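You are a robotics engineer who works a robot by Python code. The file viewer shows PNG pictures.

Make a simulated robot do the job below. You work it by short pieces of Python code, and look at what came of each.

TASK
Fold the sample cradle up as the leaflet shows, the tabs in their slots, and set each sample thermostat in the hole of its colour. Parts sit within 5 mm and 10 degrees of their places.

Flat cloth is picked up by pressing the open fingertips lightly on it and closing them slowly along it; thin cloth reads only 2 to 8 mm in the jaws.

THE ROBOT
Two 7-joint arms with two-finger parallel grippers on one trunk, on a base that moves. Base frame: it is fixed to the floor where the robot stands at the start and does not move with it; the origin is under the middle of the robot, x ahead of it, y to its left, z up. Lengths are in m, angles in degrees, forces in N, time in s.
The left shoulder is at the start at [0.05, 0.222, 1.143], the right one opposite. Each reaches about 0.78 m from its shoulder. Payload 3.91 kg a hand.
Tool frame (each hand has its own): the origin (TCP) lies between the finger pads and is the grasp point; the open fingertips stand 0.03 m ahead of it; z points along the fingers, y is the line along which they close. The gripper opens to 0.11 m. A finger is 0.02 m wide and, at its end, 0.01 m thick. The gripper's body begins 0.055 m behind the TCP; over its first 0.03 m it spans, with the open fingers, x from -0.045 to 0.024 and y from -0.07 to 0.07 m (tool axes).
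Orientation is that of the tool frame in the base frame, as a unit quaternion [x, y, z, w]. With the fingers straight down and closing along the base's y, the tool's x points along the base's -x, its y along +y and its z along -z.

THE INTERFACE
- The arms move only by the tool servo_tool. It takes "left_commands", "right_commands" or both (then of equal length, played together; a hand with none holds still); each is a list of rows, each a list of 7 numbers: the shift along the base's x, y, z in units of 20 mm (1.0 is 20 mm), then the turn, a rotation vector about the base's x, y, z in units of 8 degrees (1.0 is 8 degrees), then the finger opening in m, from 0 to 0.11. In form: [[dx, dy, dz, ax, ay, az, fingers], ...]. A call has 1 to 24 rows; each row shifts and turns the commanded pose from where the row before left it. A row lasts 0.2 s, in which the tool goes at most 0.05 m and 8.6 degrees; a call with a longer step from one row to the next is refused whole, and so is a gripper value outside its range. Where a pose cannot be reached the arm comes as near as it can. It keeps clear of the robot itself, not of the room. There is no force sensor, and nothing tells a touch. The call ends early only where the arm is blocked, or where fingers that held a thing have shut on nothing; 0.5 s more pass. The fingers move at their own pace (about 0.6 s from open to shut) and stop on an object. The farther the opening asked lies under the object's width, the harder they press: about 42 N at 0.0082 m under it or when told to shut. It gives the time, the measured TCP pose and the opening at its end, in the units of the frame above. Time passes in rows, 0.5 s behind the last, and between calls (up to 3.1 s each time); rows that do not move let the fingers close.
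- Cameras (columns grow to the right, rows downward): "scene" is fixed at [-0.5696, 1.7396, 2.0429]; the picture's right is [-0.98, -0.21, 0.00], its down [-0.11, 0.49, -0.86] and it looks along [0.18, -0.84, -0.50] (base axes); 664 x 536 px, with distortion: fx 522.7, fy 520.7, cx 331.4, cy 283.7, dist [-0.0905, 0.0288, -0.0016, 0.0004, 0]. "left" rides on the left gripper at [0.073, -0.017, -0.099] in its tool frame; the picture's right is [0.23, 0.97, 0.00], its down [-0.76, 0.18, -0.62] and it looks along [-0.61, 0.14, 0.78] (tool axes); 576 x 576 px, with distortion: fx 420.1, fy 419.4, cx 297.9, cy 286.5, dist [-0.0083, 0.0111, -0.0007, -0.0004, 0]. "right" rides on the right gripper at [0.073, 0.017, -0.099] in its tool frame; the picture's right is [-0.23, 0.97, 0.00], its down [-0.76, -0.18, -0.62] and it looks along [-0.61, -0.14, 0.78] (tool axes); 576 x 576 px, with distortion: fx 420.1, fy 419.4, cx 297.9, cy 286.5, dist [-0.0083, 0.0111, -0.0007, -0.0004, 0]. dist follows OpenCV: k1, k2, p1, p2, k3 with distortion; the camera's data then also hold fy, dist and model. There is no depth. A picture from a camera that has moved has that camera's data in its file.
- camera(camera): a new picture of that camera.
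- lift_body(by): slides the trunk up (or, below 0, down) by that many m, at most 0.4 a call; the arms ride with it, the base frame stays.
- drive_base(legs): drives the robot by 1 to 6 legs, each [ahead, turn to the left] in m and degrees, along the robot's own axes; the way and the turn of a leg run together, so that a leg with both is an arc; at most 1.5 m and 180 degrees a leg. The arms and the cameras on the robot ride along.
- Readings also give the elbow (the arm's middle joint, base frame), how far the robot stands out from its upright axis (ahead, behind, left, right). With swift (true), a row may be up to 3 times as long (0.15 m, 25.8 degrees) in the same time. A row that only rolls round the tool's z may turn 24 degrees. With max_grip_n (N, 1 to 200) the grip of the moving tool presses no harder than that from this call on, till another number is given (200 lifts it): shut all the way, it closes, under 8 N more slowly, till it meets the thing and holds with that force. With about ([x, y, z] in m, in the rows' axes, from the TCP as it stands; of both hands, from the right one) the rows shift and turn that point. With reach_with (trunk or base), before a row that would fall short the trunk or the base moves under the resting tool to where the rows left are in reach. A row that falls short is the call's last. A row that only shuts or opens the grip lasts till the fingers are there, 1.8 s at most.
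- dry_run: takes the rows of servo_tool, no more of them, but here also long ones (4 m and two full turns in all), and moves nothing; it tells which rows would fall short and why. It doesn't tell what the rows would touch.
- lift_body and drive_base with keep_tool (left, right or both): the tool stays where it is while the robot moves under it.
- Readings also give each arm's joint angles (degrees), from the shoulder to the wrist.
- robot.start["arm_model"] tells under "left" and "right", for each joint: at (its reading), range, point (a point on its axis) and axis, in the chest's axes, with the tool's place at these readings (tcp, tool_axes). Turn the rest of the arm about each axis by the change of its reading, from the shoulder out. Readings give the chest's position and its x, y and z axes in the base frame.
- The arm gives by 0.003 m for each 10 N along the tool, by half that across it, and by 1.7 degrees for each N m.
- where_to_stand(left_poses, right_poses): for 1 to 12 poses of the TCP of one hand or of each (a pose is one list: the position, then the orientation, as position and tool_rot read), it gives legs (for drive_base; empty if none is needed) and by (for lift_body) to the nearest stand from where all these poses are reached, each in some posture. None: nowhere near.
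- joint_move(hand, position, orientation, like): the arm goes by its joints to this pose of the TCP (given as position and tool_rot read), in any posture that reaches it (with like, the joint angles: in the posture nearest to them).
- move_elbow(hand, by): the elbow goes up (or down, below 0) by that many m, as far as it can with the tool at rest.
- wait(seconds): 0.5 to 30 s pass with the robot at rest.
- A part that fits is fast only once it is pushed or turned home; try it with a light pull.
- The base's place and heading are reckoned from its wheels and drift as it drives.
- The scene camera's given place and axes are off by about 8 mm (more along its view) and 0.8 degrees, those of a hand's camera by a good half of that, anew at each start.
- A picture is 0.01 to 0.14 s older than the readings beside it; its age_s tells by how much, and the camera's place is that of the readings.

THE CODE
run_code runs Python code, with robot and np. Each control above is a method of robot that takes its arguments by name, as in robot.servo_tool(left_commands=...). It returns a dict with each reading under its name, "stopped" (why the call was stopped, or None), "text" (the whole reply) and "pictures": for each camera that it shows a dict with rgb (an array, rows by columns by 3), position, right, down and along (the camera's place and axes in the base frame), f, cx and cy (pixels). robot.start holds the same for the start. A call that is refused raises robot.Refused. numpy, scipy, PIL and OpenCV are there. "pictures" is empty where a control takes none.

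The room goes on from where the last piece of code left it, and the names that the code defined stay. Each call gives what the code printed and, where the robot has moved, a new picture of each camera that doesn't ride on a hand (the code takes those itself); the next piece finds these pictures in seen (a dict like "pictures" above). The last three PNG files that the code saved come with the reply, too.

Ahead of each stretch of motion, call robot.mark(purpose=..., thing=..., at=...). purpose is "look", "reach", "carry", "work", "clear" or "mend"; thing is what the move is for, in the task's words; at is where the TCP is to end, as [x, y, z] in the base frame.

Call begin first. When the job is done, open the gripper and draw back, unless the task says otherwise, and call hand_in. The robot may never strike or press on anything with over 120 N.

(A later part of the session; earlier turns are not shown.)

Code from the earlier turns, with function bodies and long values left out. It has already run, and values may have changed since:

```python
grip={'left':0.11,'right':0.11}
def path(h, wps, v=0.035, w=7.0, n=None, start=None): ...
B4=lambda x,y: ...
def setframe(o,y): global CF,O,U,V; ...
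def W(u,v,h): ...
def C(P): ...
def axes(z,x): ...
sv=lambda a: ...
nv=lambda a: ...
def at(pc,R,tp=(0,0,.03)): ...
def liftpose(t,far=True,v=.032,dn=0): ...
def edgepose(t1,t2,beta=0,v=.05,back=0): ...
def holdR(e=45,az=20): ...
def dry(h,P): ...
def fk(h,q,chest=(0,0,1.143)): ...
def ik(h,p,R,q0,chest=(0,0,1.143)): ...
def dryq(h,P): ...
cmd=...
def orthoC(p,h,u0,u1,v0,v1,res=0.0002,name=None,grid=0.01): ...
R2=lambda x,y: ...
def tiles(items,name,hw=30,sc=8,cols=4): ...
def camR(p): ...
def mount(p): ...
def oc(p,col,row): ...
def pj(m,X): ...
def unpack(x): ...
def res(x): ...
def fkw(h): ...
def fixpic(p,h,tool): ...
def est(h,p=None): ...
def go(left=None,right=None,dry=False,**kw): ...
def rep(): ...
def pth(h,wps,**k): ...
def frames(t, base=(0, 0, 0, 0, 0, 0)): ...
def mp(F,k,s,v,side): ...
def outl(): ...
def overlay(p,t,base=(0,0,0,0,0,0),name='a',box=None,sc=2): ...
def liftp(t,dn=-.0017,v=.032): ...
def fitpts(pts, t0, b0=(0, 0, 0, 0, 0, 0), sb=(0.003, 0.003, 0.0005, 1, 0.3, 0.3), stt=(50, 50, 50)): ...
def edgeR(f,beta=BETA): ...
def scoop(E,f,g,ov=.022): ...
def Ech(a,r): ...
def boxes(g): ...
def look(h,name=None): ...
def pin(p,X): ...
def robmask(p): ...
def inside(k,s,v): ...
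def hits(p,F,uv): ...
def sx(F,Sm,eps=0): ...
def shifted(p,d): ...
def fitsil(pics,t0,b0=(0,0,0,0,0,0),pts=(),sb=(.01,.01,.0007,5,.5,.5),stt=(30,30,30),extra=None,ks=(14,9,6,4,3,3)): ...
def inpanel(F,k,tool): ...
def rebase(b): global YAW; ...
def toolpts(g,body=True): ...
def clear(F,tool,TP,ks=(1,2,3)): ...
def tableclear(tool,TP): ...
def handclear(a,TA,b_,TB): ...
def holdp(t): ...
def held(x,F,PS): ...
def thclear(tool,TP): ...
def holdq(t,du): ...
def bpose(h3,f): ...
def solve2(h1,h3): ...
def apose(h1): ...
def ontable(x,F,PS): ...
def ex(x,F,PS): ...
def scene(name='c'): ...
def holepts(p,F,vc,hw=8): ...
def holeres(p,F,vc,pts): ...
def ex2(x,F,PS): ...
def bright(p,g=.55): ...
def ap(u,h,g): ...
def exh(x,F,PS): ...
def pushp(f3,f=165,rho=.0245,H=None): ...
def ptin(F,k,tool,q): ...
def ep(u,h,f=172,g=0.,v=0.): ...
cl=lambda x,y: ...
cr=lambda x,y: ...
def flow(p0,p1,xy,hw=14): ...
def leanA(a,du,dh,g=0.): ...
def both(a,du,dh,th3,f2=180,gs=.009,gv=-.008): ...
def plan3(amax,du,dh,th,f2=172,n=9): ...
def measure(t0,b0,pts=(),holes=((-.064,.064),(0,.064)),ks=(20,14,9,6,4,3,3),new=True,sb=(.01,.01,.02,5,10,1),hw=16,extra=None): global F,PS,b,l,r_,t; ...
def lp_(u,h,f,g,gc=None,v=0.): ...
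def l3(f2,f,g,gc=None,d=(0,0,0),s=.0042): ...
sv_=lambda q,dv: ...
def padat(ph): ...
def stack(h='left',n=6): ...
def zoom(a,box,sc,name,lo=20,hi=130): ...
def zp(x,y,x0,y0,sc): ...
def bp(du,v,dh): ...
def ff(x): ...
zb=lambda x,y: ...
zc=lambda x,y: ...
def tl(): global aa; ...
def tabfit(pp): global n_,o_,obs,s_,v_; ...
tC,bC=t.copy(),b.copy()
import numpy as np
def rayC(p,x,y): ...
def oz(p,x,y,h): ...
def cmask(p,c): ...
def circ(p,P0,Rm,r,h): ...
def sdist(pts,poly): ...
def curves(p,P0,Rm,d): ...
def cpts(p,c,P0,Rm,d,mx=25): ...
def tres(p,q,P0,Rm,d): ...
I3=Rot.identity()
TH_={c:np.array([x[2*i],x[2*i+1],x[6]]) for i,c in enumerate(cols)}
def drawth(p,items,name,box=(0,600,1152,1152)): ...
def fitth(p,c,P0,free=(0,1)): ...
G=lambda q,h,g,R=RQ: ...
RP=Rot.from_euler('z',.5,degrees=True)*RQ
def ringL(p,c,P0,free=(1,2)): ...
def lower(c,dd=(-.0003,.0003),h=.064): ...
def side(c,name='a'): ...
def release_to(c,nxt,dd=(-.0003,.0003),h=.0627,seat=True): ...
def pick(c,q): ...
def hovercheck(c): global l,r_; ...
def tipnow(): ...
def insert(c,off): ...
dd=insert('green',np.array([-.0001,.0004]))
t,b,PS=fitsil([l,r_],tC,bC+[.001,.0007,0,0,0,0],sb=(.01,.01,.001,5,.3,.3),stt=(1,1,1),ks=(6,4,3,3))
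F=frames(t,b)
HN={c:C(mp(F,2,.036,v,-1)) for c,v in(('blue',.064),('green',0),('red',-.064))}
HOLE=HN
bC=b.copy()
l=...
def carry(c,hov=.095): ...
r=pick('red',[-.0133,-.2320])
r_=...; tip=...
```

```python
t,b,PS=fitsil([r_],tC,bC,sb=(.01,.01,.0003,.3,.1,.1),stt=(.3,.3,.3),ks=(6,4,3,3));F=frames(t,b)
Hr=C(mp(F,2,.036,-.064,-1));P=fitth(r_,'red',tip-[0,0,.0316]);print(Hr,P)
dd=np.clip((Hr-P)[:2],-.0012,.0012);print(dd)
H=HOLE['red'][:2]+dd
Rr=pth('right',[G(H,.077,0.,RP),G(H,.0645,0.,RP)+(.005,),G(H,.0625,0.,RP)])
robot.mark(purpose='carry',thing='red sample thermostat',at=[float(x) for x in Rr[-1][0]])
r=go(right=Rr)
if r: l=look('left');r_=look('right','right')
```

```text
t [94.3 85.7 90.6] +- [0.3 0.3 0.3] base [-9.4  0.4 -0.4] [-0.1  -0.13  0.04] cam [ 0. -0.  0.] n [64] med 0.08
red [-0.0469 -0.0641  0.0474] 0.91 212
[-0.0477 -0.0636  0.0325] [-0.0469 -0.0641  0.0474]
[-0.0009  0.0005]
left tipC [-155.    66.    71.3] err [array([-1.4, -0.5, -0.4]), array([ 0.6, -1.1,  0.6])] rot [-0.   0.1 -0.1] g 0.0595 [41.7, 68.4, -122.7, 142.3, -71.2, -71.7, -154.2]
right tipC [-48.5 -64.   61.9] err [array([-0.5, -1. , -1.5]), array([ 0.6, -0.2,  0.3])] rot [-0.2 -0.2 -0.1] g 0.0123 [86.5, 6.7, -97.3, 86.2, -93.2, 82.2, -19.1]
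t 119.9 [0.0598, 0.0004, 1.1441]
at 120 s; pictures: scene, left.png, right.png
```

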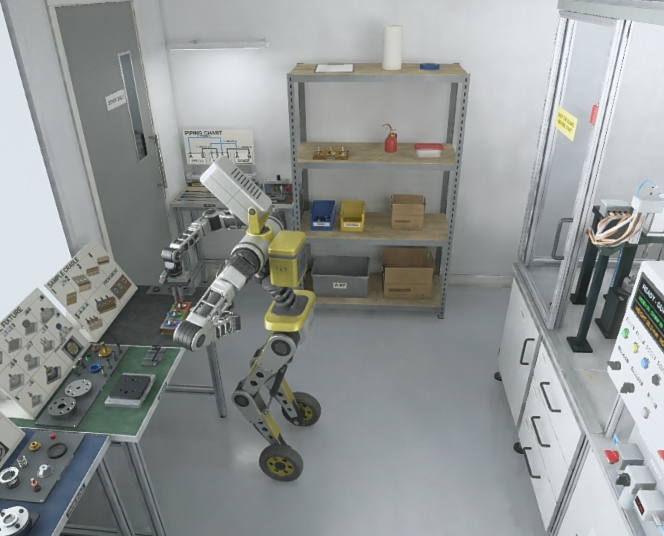

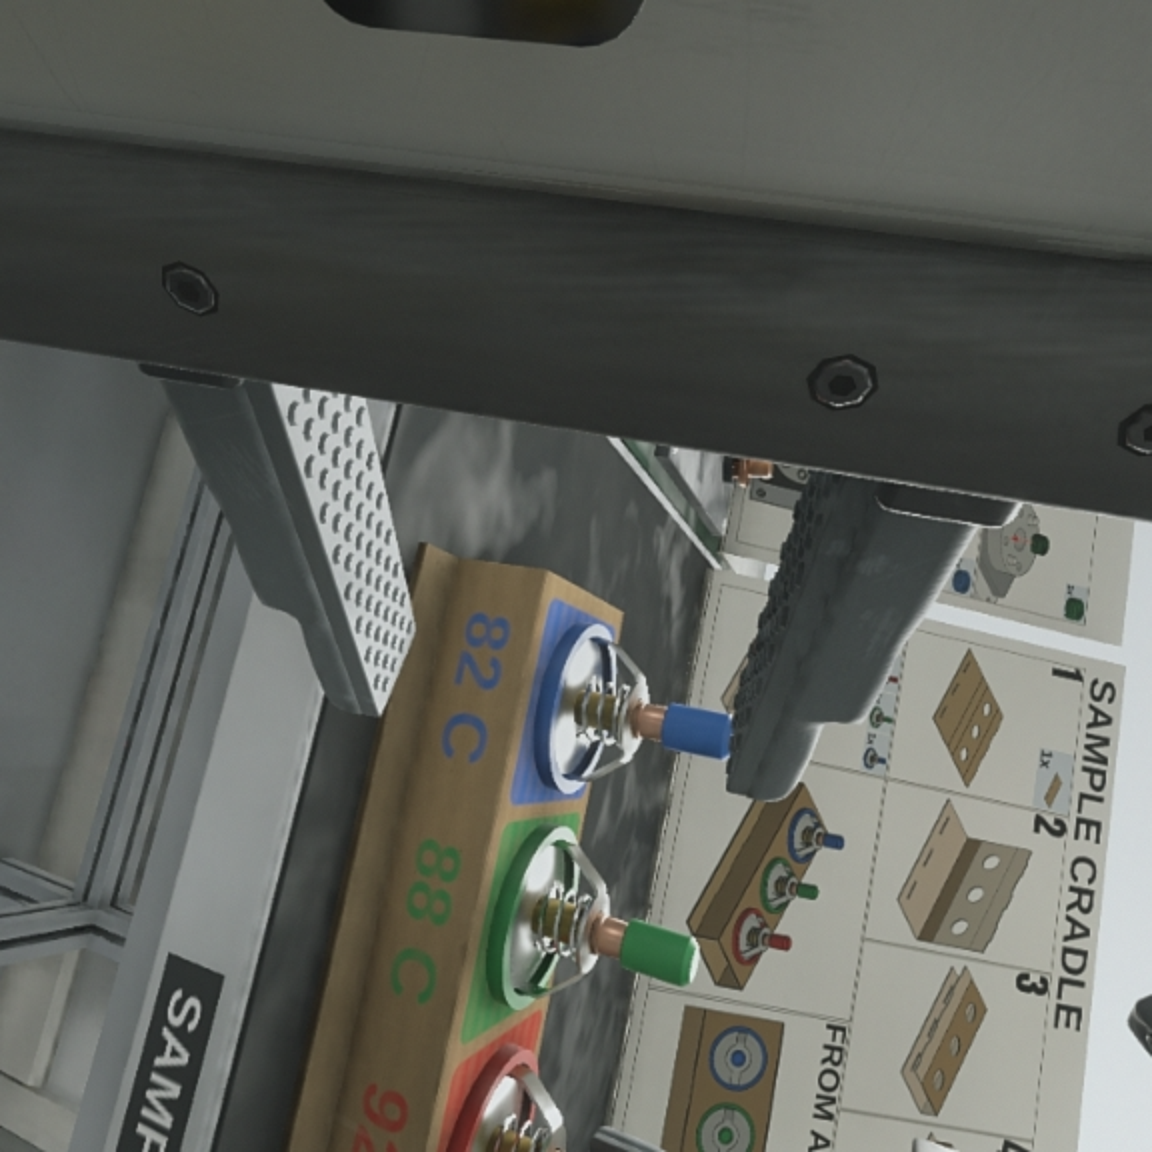

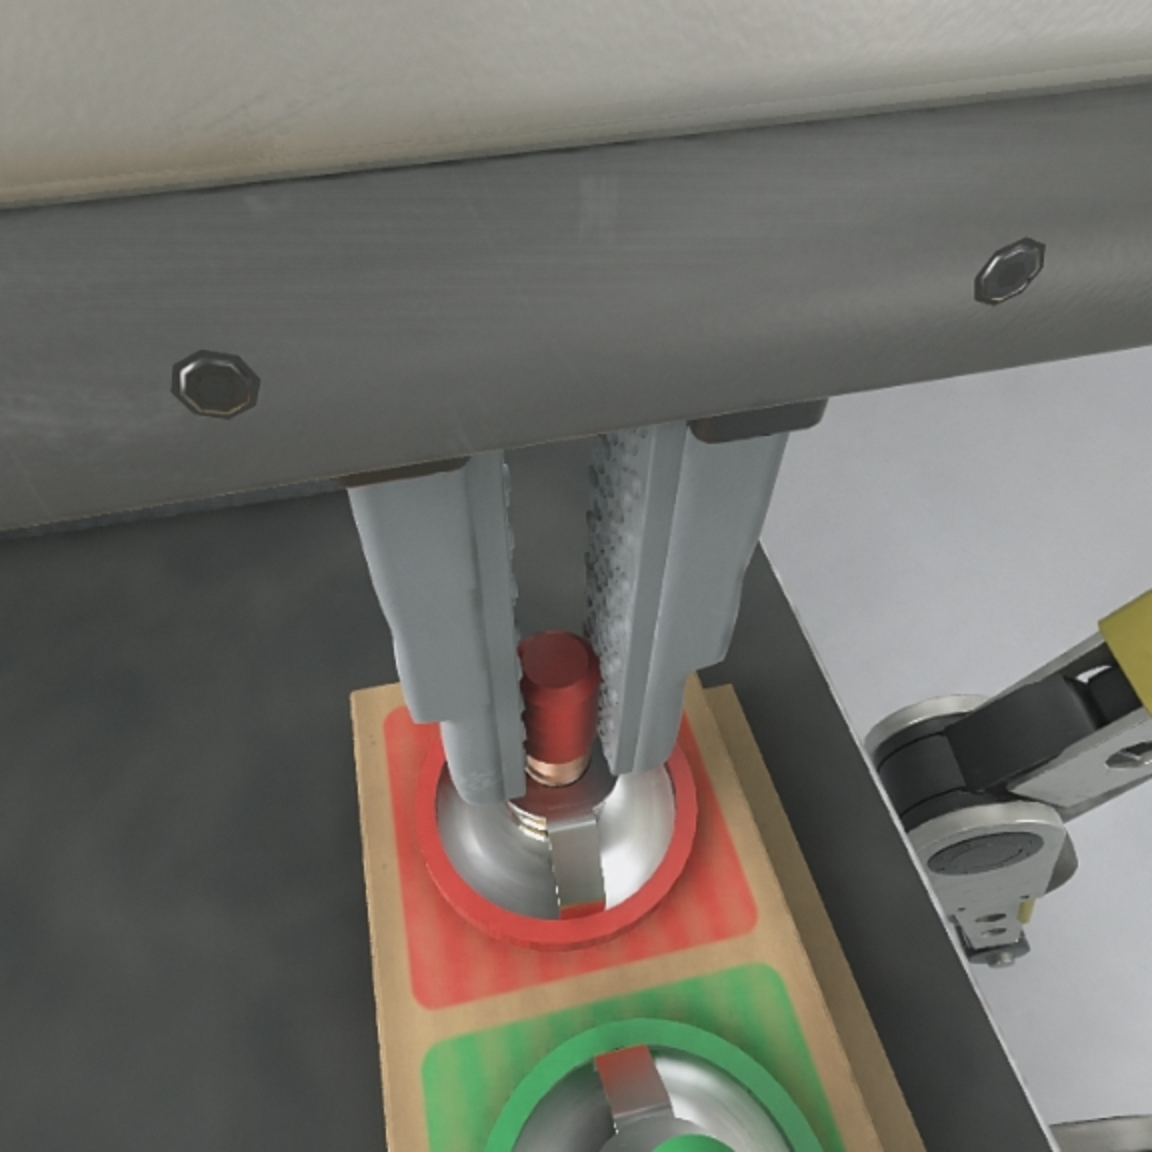

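```python
Rr=[G(H,.0625,.034,RP)]
Rr+=[(p,R,.04) for p,R,g in path('right',[G(H,.097,.034,RP)+(.018,)],start=Rr[-1][:2])]
Rr+=[(p,R,.08) for p,R,g in path('right',[G([-.06,-.04],.2,.08,RP)],start=Rr[-1][:2])]
L=[(cmd['left'][0],cmd['left'][1],grip['left'])]*2+pth('left',[ep(-.18,.115,158,.06,v=.085)+(.015,)])
robot.mark(purpose='clear',thing='red sample thermostat',at=[float(x) for x in Rr[-1][0]])
r=go(L,Rr) or go(right=Rr)
if r:
    l=look('left','left');r_=look('right','right')
    t,b,PS=fitsil([l,r_],tC,bC,sb=(.01,.01,.001,5,1,1),stt=(10,10,10),ks=(6,4,3,3));F=frames(t,b)
    for c,v in(('blue',.064),('green',0),('red',-.064)):
        Hc=C(mp(F,2,.036,v,-1));print(c,Hc.round(4))
    for p,nm in zip(PS,('left','right')): drawth(p,[(mp(F,2,.036,v,-1)+[0,0,.0008],I3) for v in(.064,0,-.064)],nm,(0,300,1152,1152))
```

```text
DRY 7 left hand would fall short: row 3, 4, 5, 6 (row 3: joint 4 at its end (1 is at the shoulder); short by 0.009 m and 1.0 degrees; no clear posture reaches the last pose from here; it does with the base -0.2 m ahead and 0.0 to the left; it does with the tool turned by [-15.0, -21.0, -16.0] degrees about the base axes; with reach_with the robot looks for a place from which the rows are in reach)
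left tipC [-154.9   65.9   71.1] err [array([-1.2, -0.6, -0.5]), array([ 0.7, -1.1,  0.4])] rot [-0.   0.1 -0.1] g 0.0595 [41.7, 68.4, -122.7, 142.3, -71.2, -71.7, -154.2]
right tipC [-60.9 -41.9 199.1] err [array([-1.5, -2. , -0.8]), array([-0.6, -1.6, -0.9])] rot [-0.3 -0.2 -0.1] g 0.0797 [99.2, 3.8, -86.6, 85.8, -81.4, 94.8, -16.5]
t 122.1 [0.06, 0.0004, 1.144]
t [94.  86.1 90.5] +- [0.8 1.2 7.5] base [-9.8  0.4 -0.2] [-0.1  -0.19  0.05] cam [-0.  -0.1 -0.1  0.   0.1  0. ] n [111, 97] med 0.11
blue [-0.0477  0.0644  0.0328]
green [-0.0478  0.0004  0.0327]
red [-0.0479 -0.0636  0.0327]
at 122 s; pictures: scene, left.png, right.png
```

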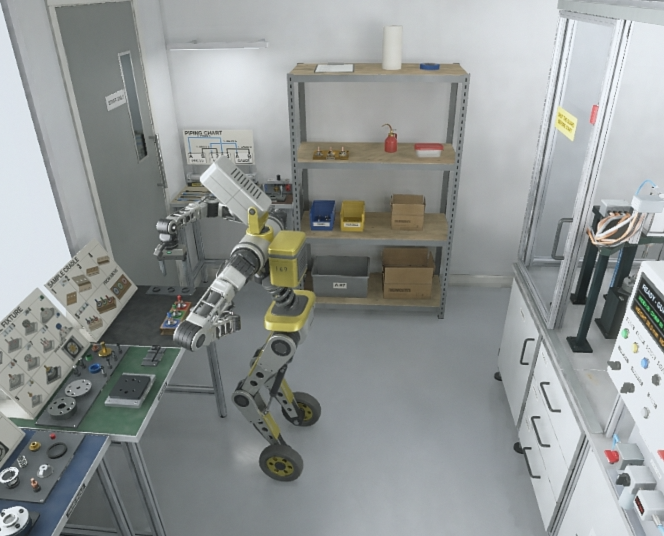

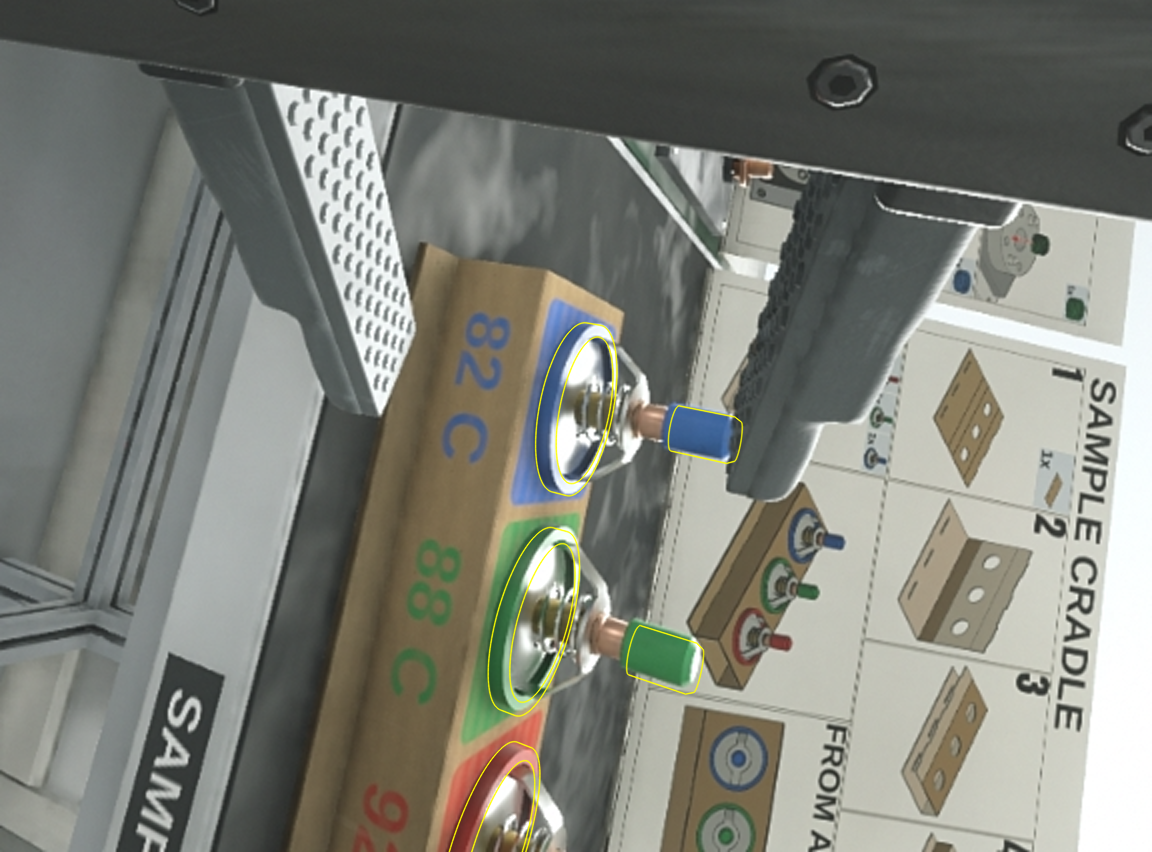

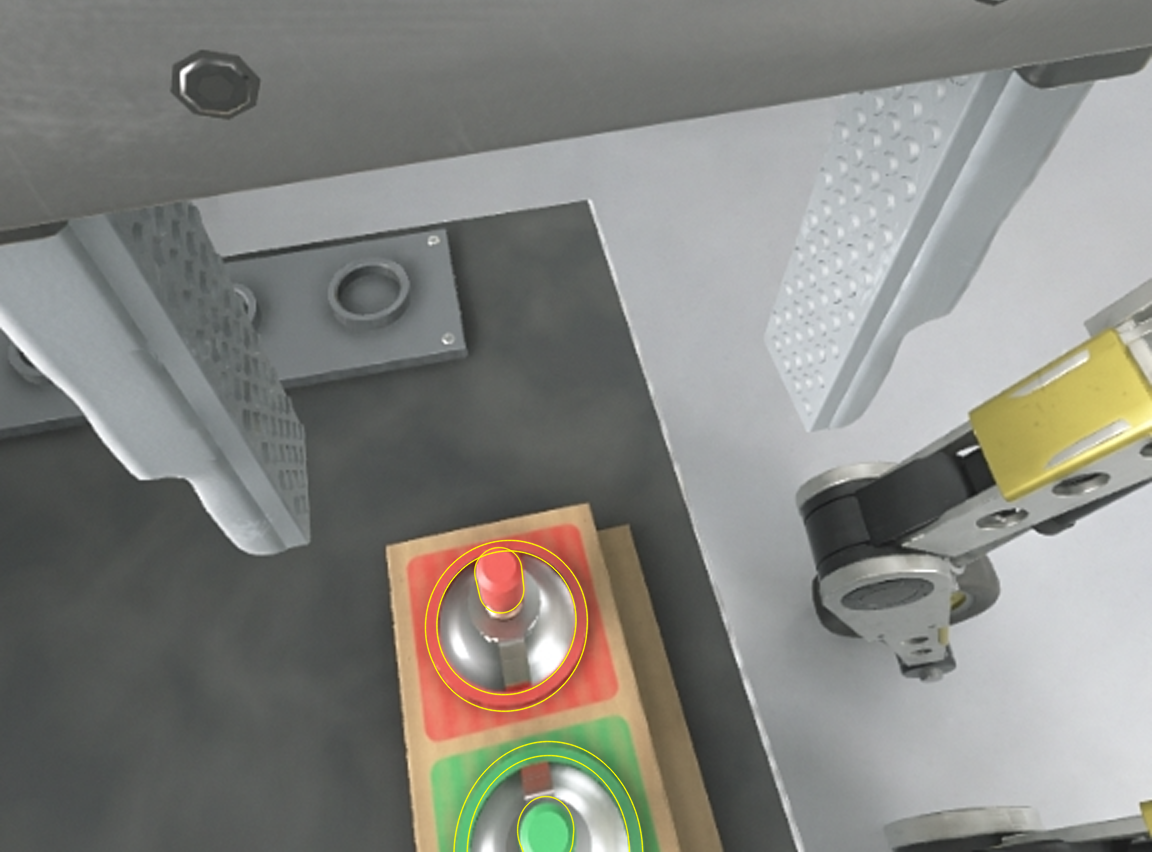

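Request:
hand_in()

```text
Handed in.
```

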